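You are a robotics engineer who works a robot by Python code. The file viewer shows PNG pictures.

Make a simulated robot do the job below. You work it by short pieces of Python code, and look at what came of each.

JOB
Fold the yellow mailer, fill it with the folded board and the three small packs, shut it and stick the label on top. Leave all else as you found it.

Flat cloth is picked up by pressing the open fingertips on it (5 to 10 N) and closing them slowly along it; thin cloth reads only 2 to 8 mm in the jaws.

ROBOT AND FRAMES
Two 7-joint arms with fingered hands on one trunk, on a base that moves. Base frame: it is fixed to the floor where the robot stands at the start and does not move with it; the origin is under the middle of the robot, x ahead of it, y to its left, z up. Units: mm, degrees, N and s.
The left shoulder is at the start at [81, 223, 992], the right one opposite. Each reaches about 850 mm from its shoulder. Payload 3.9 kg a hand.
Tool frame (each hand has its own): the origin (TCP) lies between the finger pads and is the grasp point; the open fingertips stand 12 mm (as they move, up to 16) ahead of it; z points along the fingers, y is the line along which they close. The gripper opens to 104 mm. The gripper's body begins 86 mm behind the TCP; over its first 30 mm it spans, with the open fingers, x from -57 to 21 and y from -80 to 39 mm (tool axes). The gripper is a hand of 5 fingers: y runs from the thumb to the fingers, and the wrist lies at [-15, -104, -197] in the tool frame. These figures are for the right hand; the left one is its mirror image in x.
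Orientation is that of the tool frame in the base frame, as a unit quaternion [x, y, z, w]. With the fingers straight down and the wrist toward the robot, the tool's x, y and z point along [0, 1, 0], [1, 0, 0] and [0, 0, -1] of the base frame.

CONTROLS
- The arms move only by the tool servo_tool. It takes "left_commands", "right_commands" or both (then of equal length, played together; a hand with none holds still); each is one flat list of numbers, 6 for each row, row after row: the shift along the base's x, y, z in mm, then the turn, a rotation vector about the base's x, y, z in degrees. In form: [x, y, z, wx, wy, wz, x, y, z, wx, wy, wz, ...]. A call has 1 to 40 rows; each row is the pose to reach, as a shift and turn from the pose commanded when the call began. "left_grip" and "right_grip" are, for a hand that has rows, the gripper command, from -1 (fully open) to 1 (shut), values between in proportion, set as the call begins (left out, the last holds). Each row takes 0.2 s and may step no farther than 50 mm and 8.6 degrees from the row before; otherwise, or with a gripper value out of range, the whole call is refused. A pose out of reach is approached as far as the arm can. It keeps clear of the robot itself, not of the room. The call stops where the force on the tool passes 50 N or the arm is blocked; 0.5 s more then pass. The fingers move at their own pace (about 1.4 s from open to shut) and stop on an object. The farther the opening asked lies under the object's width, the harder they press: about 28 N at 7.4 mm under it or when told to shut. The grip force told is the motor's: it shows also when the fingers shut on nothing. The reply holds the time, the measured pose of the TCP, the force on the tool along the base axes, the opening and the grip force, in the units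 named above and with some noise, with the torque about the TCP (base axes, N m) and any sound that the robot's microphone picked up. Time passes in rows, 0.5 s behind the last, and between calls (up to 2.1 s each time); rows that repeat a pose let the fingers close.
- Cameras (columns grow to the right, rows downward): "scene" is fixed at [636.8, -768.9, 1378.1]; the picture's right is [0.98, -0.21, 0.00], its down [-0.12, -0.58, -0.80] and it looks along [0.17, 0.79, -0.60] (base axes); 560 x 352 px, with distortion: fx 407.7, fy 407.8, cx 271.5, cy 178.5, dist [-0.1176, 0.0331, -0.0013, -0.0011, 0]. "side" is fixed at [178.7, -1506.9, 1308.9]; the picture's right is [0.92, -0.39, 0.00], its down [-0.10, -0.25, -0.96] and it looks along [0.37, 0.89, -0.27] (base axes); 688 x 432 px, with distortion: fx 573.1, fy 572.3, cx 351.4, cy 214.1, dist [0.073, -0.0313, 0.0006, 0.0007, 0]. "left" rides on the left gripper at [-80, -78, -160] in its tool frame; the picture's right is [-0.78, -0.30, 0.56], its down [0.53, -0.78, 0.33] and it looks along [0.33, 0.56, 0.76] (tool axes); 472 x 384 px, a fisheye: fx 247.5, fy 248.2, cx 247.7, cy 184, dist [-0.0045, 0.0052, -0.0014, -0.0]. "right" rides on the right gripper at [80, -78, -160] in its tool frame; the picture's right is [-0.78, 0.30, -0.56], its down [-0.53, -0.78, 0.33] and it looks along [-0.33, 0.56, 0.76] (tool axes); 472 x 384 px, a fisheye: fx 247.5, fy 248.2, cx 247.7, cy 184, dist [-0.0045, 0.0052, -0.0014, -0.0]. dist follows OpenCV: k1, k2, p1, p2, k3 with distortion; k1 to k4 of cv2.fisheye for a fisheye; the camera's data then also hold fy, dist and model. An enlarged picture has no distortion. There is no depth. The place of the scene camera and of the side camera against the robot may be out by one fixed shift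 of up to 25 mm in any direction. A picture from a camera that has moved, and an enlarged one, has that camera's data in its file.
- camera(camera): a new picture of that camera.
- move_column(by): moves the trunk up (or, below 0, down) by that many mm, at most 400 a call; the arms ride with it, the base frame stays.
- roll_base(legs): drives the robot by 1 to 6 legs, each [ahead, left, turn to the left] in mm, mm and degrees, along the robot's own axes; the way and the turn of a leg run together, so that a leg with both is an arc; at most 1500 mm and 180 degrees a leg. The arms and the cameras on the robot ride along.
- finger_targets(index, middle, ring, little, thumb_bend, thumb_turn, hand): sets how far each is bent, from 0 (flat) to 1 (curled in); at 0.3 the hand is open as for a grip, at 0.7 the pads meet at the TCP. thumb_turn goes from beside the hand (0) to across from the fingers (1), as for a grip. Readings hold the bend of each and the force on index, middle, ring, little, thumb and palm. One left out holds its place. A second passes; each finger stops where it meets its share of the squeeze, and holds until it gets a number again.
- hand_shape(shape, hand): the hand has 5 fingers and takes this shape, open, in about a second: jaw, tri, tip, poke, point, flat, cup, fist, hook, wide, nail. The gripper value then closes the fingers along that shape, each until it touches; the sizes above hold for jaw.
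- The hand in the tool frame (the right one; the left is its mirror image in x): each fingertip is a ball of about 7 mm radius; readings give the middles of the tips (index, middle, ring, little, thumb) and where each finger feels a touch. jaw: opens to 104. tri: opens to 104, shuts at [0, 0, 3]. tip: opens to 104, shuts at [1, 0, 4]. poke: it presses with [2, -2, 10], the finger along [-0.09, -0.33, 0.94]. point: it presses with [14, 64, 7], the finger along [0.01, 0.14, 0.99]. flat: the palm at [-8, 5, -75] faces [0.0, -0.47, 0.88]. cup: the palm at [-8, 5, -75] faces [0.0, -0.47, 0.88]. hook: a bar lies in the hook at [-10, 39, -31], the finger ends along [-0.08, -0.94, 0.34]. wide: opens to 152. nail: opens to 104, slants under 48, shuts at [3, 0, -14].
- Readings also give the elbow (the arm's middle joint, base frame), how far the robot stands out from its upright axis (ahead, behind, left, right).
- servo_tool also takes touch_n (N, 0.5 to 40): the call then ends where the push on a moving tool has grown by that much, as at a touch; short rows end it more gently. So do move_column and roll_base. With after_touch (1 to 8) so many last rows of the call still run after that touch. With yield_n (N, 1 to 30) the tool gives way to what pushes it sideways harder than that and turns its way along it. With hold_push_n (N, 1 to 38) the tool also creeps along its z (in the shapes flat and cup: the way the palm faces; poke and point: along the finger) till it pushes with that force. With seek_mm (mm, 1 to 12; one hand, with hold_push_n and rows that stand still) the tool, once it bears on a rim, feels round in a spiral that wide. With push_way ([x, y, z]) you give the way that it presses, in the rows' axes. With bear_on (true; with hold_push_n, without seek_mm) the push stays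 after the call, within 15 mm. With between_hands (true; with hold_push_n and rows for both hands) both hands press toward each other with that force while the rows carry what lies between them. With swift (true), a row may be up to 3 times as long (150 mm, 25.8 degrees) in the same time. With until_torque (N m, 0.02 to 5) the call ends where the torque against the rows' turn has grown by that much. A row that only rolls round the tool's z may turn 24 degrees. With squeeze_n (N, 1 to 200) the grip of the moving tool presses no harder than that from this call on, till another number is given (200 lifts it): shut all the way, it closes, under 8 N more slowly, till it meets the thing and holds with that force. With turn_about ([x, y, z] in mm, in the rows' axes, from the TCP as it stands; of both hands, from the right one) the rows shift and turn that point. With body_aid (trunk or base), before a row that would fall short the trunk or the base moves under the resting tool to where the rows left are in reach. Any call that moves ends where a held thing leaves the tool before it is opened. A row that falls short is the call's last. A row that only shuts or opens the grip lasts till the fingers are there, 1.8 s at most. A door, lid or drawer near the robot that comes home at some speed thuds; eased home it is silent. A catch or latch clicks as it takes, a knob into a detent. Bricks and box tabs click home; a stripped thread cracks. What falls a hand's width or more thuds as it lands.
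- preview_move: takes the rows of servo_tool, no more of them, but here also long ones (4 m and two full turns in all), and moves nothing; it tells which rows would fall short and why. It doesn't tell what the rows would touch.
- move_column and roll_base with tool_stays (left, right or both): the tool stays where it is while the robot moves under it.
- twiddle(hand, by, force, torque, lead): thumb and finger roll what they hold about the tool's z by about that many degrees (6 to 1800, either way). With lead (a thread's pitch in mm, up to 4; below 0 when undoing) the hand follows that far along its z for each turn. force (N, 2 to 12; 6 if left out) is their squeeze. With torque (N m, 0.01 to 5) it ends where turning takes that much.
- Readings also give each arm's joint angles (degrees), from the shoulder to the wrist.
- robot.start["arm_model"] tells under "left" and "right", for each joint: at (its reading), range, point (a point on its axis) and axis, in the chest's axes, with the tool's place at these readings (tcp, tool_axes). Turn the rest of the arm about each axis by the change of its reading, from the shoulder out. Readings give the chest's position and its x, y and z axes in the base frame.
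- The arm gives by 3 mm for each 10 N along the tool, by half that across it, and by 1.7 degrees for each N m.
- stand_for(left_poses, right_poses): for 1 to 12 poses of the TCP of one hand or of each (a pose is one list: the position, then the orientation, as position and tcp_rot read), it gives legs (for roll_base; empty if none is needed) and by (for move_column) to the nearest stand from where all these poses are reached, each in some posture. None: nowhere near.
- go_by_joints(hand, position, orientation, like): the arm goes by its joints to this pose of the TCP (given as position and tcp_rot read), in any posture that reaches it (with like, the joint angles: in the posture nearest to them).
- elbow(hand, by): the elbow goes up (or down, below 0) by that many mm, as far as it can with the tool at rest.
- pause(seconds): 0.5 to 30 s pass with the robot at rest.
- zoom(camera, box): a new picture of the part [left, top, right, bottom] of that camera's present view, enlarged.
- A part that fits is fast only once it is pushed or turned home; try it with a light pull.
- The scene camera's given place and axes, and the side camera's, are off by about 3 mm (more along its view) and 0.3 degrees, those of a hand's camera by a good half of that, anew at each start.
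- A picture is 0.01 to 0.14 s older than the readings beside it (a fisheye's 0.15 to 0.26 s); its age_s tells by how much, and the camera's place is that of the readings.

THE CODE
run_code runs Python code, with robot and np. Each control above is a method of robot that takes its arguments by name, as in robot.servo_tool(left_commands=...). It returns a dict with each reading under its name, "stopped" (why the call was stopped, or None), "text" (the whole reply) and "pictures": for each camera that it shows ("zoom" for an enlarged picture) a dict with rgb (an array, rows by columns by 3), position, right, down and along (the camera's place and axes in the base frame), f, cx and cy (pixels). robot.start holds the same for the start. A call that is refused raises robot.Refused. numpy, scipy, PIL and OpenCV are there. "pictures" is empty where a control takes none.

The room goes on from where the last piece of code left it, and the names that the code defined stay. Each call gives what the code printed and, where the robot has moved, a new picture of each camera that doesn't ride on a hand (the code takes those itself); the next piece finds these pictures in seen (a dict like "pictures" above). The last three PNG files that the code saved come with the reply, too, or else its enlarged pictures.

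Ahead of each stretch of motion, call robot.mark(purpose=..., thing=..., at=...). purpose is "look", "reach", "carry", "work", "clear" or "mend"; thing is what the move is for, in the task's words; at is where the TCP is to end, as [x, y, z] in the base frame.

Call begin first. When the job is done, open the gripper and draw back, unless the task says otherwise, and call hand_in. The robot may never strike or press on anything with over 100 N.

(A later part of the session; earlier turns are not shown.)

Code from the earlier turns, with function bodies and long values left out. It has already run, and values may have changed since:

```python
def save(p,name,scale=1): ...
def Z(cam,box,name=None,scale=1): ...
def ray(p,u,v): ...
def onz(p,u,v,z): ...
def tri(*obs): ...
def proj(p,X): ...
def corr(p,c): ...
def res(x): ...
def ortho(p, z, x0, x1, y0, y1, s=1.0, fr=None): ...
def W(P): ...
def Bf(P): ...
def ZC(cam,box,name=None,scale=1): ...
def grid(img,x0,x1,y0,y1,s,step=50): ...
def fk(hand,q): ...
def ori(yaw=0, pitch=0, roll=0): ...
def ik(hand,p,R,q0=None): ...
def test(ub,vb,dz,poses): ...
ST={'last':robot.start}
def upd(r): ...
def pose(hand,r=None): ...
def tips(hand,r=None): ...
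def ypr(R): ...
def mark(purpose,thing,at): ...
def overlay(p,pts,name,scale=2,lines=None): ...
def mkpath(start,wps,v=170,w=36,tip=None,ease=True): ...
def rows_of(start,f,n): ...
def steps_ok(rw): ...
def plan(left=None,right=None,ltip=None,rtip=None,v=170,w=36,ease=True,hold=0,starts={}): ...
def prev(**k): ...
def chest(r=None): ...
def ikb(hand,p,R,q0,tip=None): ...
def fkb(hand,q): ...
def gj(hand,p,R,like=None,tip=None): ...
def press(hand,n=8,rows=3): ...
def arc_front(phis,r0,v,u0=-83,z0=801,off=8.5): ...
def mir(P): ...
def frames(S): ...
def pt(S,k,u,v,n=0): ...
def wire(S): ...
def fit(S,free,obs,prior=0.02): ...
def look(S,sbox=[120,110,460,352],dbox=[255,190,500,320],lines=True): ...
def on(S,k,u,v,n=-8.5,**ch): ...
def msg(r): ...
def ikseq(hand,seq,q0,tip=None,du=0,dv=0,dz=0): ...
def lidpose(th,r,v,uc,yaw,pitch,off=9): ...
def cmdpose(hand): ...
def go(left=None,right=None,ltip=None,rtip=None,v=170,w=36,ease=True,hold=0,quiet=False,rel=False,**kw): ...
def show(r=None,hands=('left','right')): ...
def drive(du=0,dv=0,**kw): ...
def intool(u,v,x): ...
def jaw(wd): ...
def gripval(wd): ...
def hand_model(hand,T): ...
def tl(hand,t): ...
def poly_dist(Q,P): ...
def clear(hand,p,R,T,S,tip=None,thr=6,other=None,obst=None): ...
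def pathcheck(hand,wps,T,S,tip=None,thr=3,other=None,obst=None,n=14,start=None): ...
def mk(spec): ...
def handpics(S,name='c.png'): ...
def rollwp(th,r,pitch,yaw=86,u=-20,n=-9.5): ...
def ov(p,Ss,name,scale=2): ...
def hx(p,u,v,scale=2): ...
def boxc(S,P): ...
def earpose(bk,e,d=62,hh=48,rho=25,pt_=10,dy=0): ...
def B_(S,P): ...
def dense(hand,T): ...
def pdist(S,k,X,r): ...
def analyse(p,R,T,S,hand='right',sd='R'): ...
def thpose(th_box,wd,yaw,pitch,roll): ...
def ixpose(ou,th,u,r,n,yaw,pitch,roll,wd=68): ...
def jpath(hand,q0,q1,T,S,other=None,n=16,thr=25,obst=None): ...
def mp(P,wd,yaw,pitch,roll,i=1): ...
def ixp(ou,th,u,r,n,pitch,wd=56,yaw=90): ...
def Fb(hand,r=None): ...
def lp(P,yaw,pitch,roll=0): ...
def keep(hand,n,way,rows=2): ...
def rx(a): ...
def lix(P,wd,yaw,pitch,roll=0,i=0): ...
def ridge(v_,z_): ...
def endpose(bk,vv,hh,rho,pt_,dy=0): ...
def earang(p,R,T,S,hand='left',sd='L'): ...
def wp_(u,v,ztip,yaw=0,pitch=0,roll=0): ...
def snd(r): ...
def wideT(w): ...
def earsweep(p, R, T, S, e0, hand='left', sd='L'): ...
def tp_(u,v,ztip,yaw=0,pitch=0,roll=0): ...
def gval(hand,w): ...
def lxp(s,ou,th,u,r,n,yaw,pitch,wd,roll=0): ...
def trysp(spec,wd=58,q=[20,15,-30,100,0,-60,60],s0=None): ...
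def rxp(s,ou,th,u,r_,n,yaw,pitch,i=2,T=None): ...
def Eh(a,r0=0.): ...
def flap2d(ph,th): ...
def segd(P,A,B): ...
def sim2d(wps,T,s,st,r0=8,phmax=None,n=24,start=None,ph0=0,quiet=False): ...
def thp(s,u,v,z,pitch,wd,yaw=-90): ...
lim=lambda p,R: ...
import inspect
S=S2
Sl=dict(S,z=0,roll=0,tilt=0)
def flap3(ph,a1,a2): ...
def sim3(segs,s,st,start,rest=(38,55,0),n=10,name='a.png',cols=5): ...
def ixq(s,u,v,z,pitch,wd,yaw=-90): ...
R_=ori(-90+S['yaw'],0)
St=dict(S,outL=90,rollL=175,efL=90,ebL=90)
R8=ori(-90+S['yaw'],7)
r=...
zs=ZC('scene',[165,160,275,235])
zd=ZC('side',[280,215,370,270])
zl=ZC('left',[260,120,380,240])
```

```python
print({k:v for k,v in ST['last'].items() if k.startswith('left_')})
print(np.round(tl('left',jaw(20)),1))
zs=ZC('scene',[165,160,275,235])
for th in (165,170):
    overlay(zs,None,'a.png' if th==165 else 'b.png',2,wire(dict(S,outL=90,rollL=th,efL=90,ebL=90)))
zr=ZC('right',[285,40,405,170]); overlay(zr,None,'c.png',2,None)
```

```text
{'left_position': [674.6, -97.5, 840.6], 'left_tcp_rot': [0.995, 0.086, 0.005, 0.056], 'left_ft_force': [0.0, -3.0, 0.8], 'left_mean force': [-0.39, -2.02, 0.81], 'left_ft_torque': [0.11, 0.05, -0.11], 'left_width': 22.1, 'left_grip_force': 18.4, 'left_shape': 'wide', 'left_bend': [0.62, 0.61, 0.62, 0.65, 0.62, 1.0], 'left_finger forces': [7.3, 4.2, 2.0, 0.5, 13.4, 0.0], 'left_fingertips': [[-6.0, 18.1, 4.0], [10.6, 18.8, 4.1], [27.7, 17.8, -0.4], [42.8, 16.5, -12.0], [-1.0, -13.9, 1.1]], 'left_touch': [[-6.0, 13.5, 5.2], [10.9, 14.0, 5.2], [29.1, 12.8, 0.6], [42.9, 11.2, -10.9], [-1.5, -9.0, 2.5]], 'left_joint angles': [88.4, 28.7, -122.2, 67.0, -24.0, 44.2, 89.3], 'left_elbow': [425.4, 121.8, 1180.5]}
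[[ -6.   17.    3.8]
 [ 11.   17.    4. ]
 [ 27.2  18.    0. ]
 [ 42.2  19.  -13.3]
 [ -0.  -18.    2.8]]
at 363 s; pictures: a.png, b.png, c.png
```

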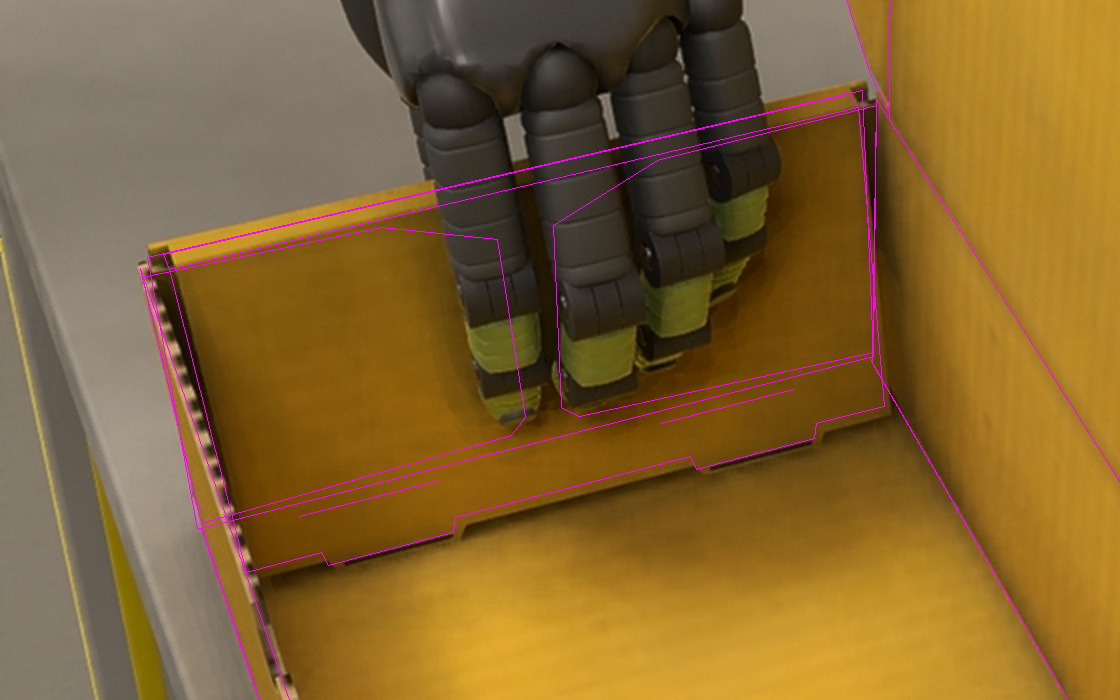

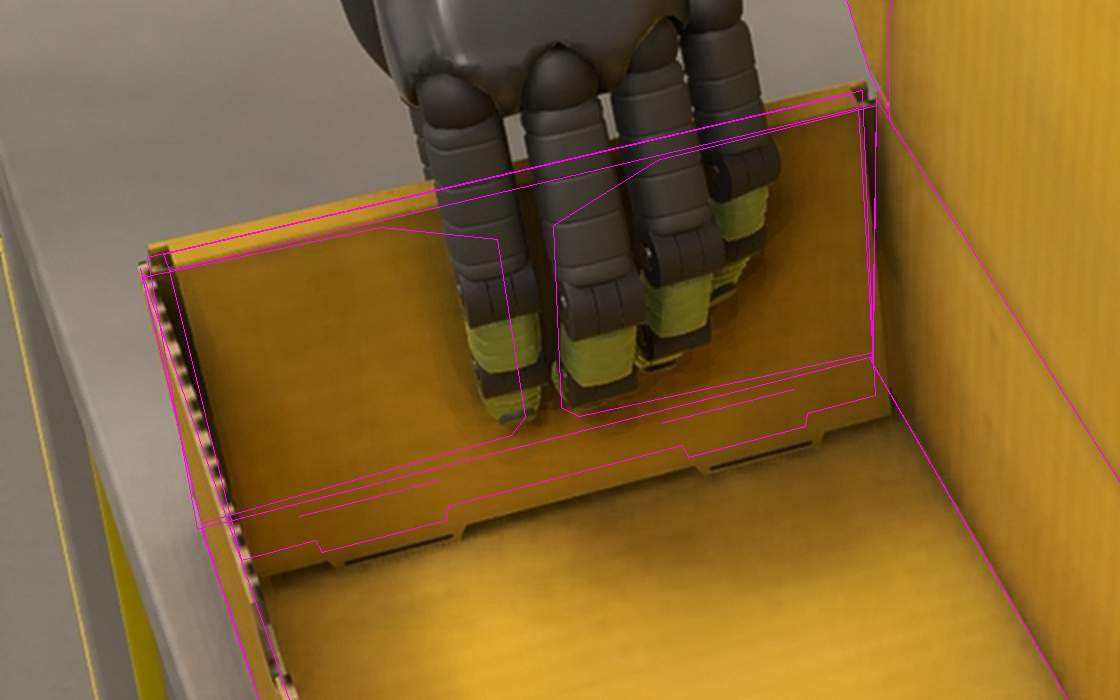

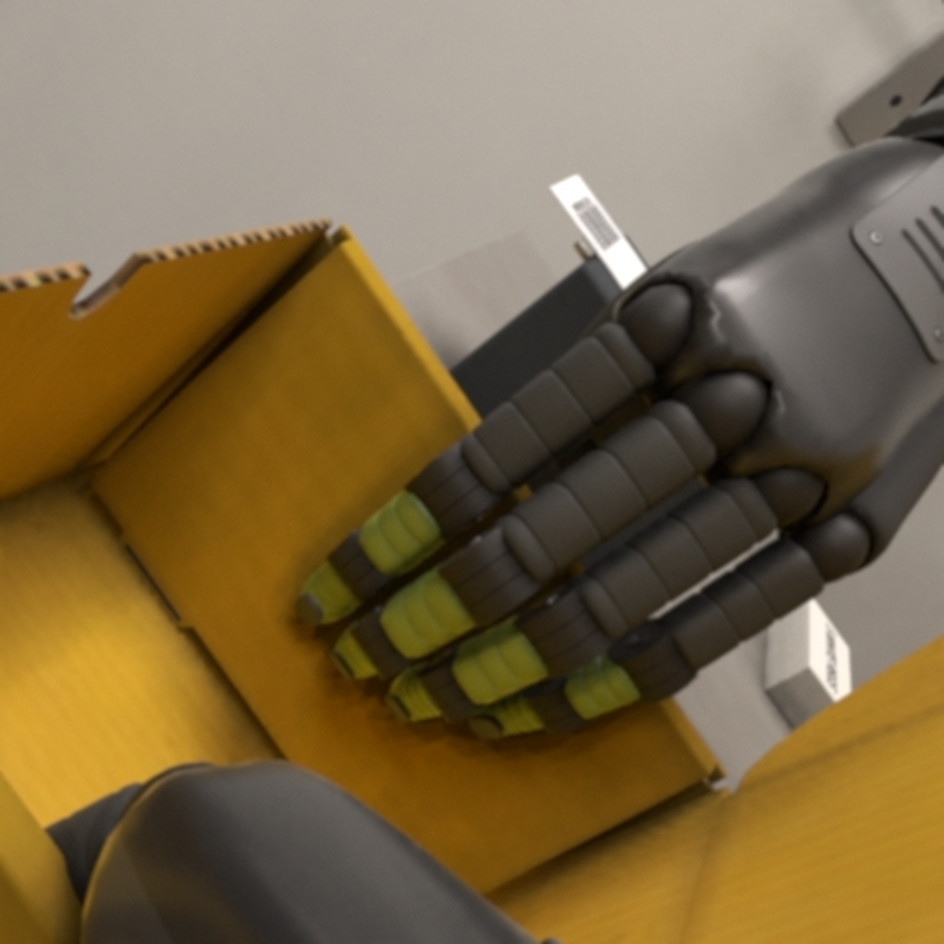

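```python
zd=ZC('side',[290,220,330,245]); overlay(zd,None,'a.png',2,None)
zs2=ZC('scene',[172,178,198,200]); overlay(zs2,None,'b.png',2,None)
zl=ZC('left',[290,140,330,180]); overlay(zl,None,'c.png',2,None)
```

```text
at 363 s; pictures: a.png, b.png, c.png
```

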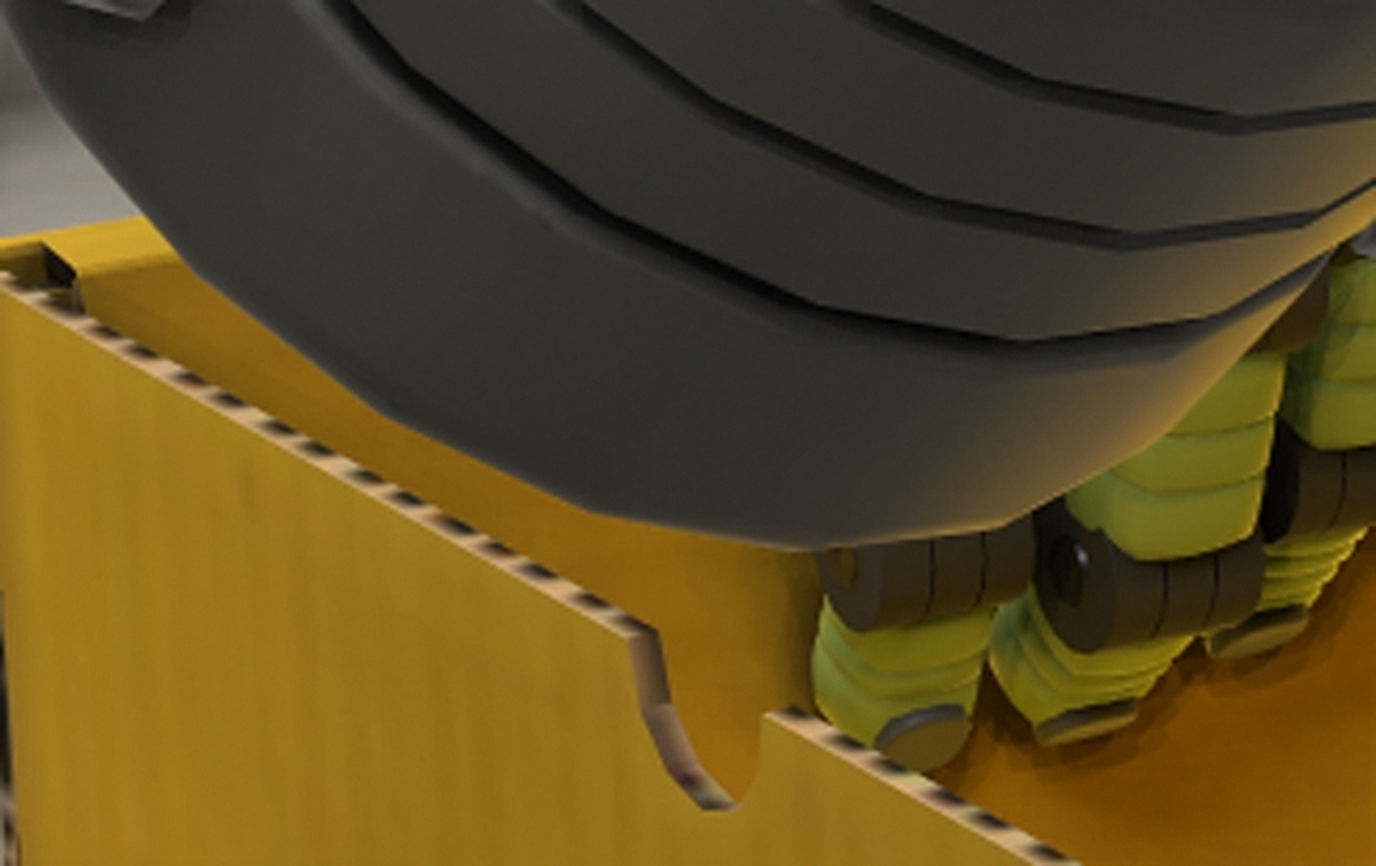

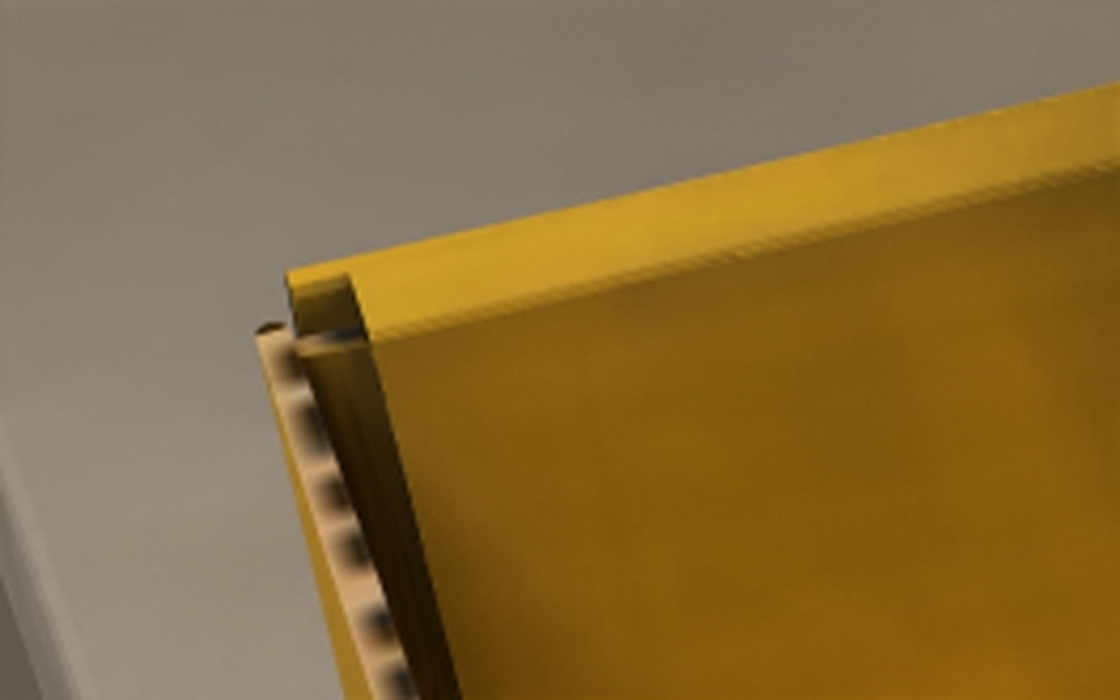

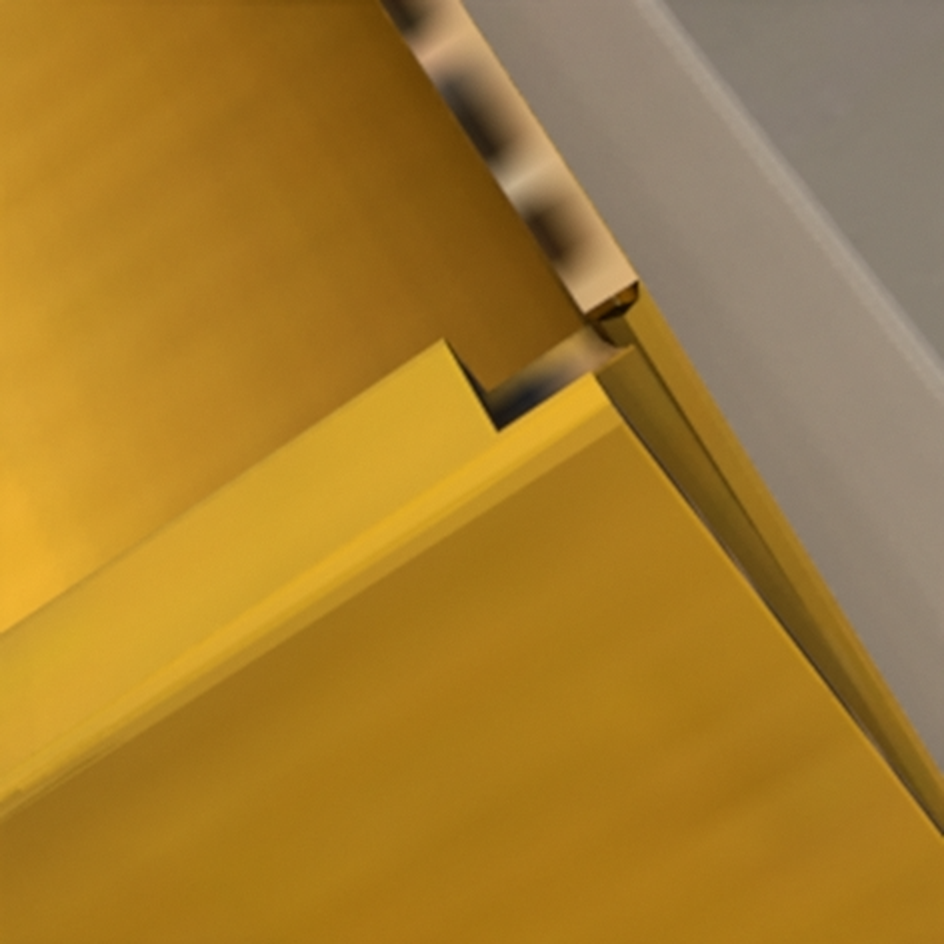

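```python
R13=ori(-90+S['yaw'],13)
for i in range(3):
    r=go(left=[(B_(Sl,(-5,126,39)),R13)],left_grip=1,squeeze_n=32,v=25,w=10,ease=False,hold=5)
    print(boxc(Sl,tips('left')).round(),snd(r),r['left_ft_torque'])
    if not r['stopped']: break
zs=ZC('scene',[165,160,275,235]); overlay(zs,None,'a.png',2,None)
zd=ZC('side',[280,215,370,270]); overlay(zd,None,'b.png',2,None)
zl=ZC('left',[260,120,380,240]); overlay(zl,None,'c.png',2,None)
```

```text
t 365.5 stopped: None 
  left [-48.5 114.7 840.1] ypr [-91.   13.1   0. ] F [-1.1  3.7  0.5] w 11.7 ff [10.1, 4.1, 0.3, 3.0, 22.1, 0.1] q [84, 31, -117, 64, -20, 48, 83]
     tips [[-54, 105, 838], [-38, 104, 840], [-22, 102, 845], [-5, 104, 856], [-48, 124, 839]]
[]
[[-10. 119.  37.]
 [  6. 118.  39.]
 [ 22. 117.  44.]
 [ 38. 119.  55.]
 [ -5. 138.  38.]] None [0.09, 0.07, -0.17]
at 365 s; pictures: scene, side, a.png, b.png, c.png
```

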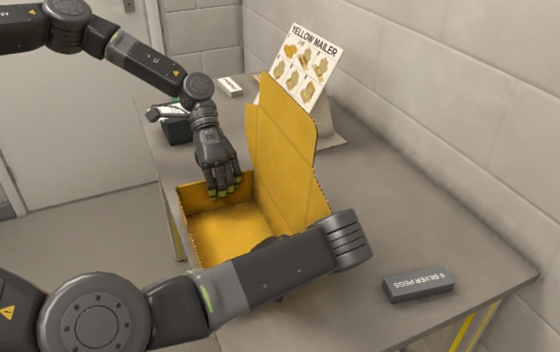

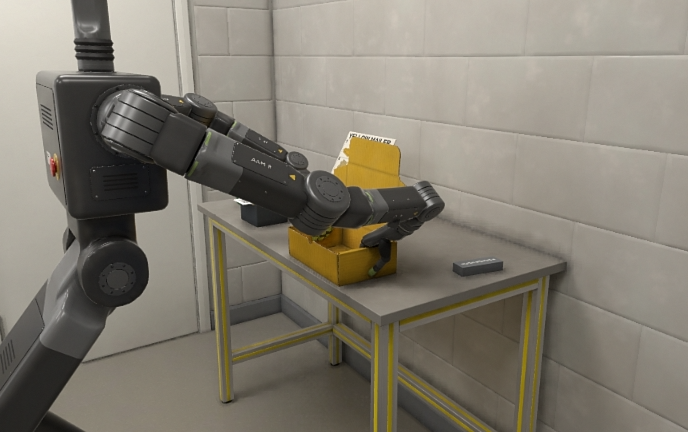

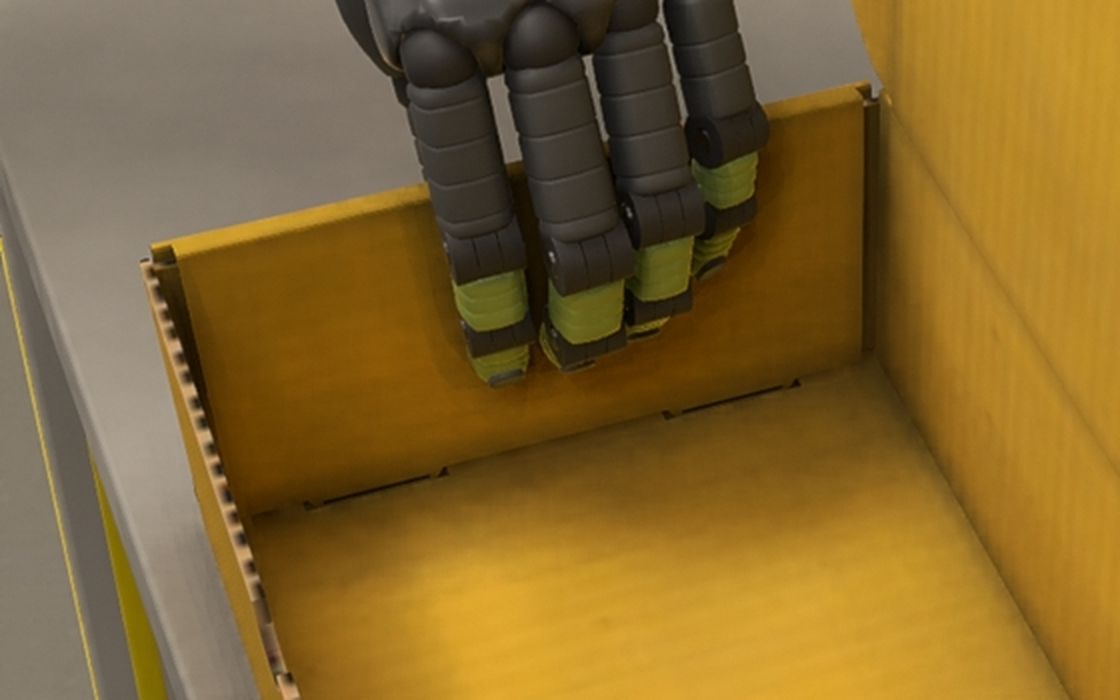

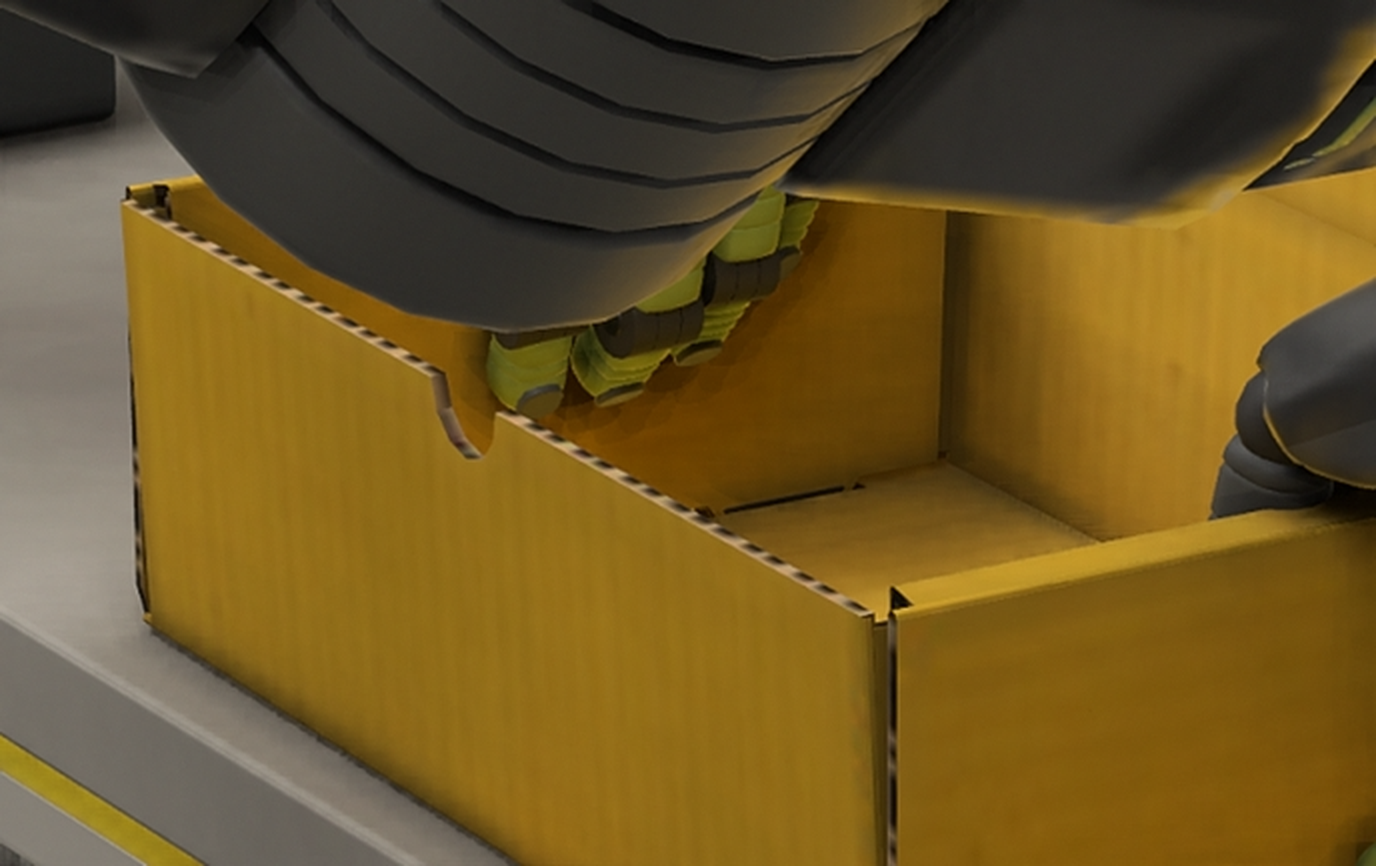

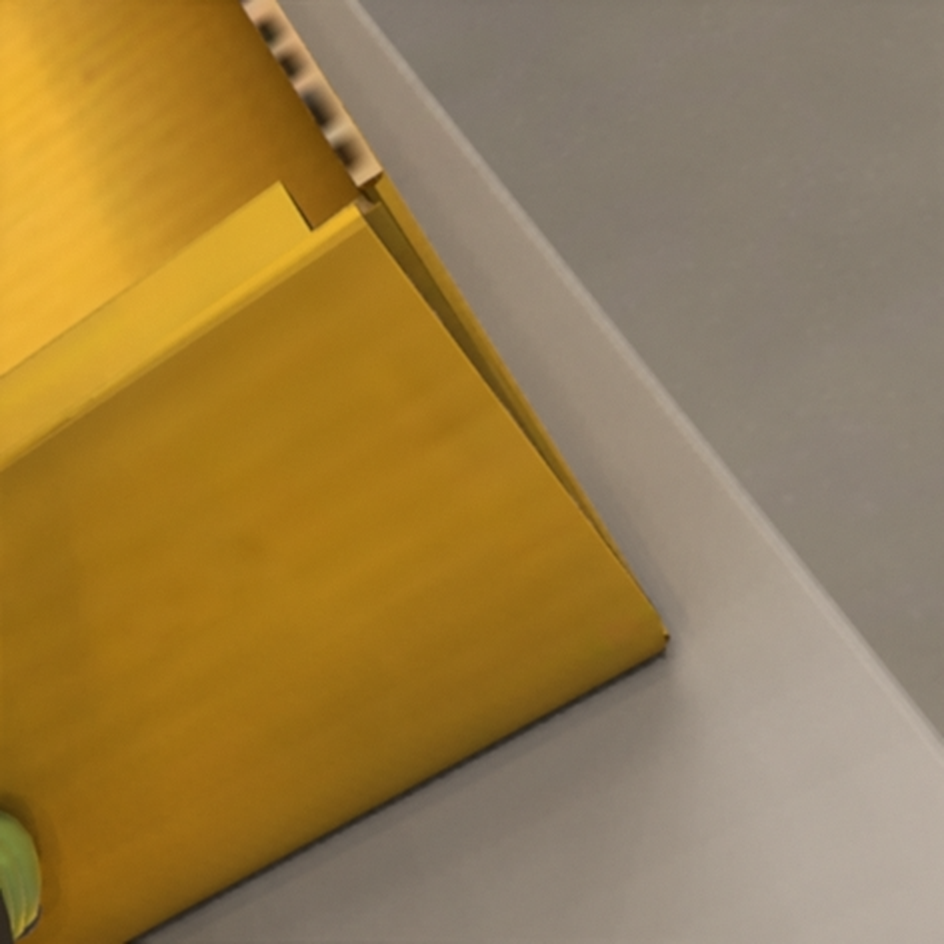

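```python
R0_=ori(-90+S['yaw'],2)
mark('work','tabs of the left inner wall',B_(Sl,(-5,127,24)))
r=go(left=[(B_(Sl,(-5,127.5,24)),R0_)],v=20,w=10,ease=False,hold=3)
print(boxc(Sl,tips('left')).round(),snd(r),r['left_ft_torque'])
zs=ZC('scene',[165,160,275,235]); overlay(zs,None,'a.png',2,None)
zd=ZC('side',[280,215,370,270]); overlay(zd,None,'b.png',2,None)
zl=ZC('left',[260,100,380,220]); overlay(zl,None,'c.png',2,None)
```

```text
t 367.4 stopped: None ['heard: click, click']
  left [-46.7 113.2 836.7] ypr [-90.9   2.6   0.4] F [-3.4  5.8 21.8] w 11.7 ff [14.7, 5.5, 0.9, 1.1, 29.2, 0.0] q [90, 27, -125, 67, -26, 43, 92]
     tips [[-54, 103, 835], [-36, 104, 835], [-20, 102, 838], [-5, 103, 850], [-48, 122, 835]]
['heard: click, click']
[[-11. 118.  34.]
 [  7. 118.  34.]
 [ 23. 116.  37.]
 [ 38. 118.  49.]
 [ -5. 136.  34.]] None [0.02, 0.04, -0.08]
at 367 s; pictures: scene, side, a.png, b.png, c.png
```

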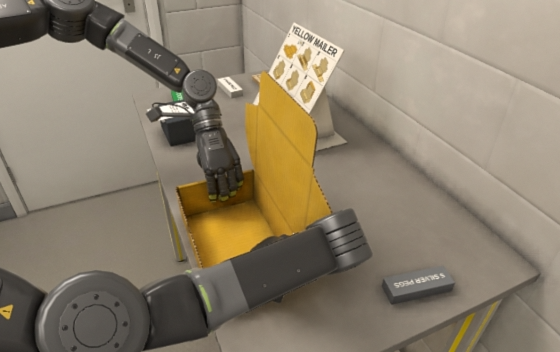

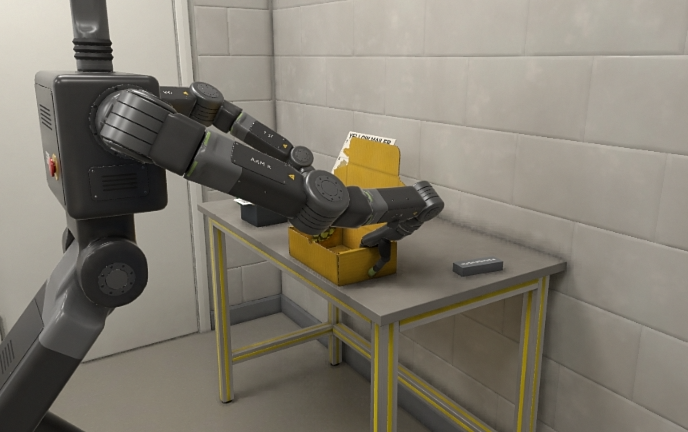

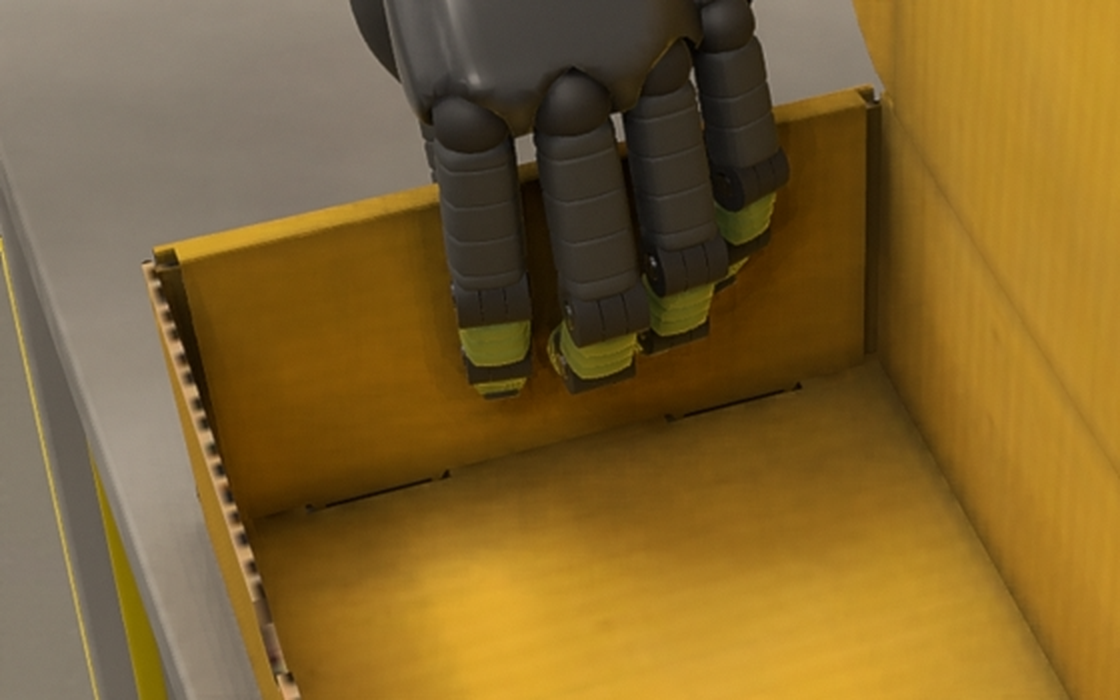

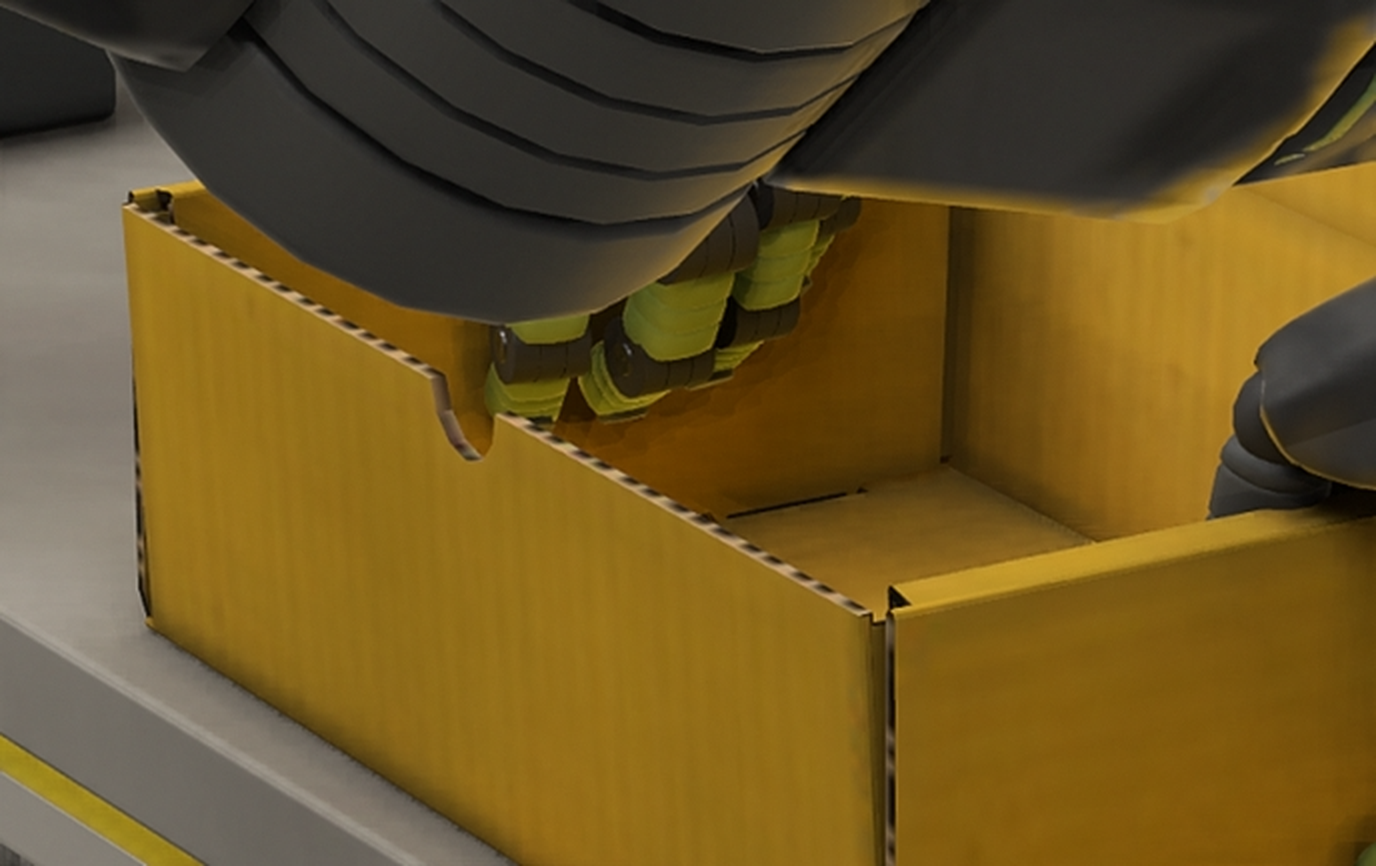

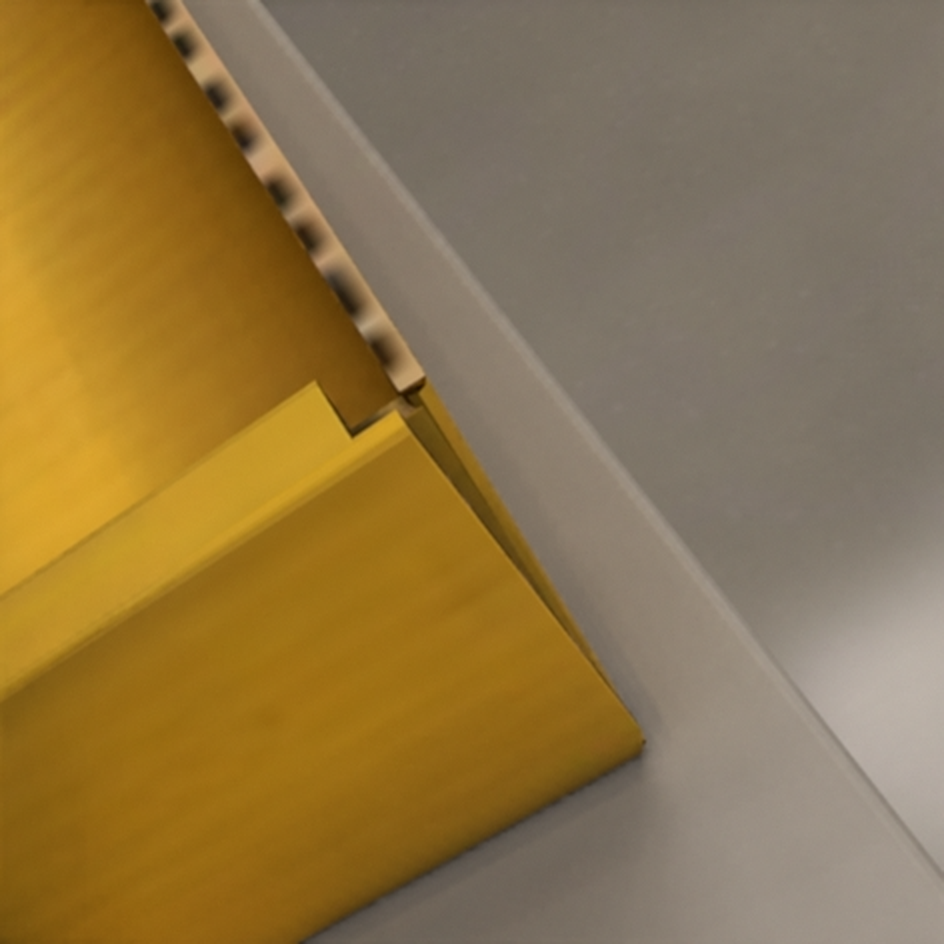

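```python
S=dict(S,outL=90,rollL=180,efL=90,ebL=90)
z1=ZC('scene',[140,60,300,160]); overlay(z1,None,'a.png',2,None)
z2=ZC('side',[190,170,350,270]); overlay(z2,None,'b.png',2,None)
z3=ZC('scene',[240,10,380,160]); overlay(z3,None,'c.png',2,None)
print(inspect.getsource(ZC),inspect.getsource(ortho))
```

```text
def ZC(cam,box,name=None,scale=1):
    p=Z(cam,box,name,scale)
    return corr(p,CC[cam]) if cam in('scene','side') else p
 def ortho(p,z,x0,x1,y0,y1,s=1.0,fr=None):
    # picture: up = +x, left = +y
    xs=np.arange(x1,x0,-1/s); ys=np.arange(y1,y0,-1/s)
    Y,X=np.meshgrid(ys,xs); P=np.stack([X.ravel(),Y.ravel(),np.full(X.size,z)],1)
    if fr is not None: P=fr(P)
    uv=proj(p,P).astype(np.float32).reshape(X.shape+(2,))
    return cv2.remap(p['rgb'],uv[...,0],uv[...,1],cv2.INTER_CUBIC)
at 367 s; pictures: a.png, b.png, c.png
```

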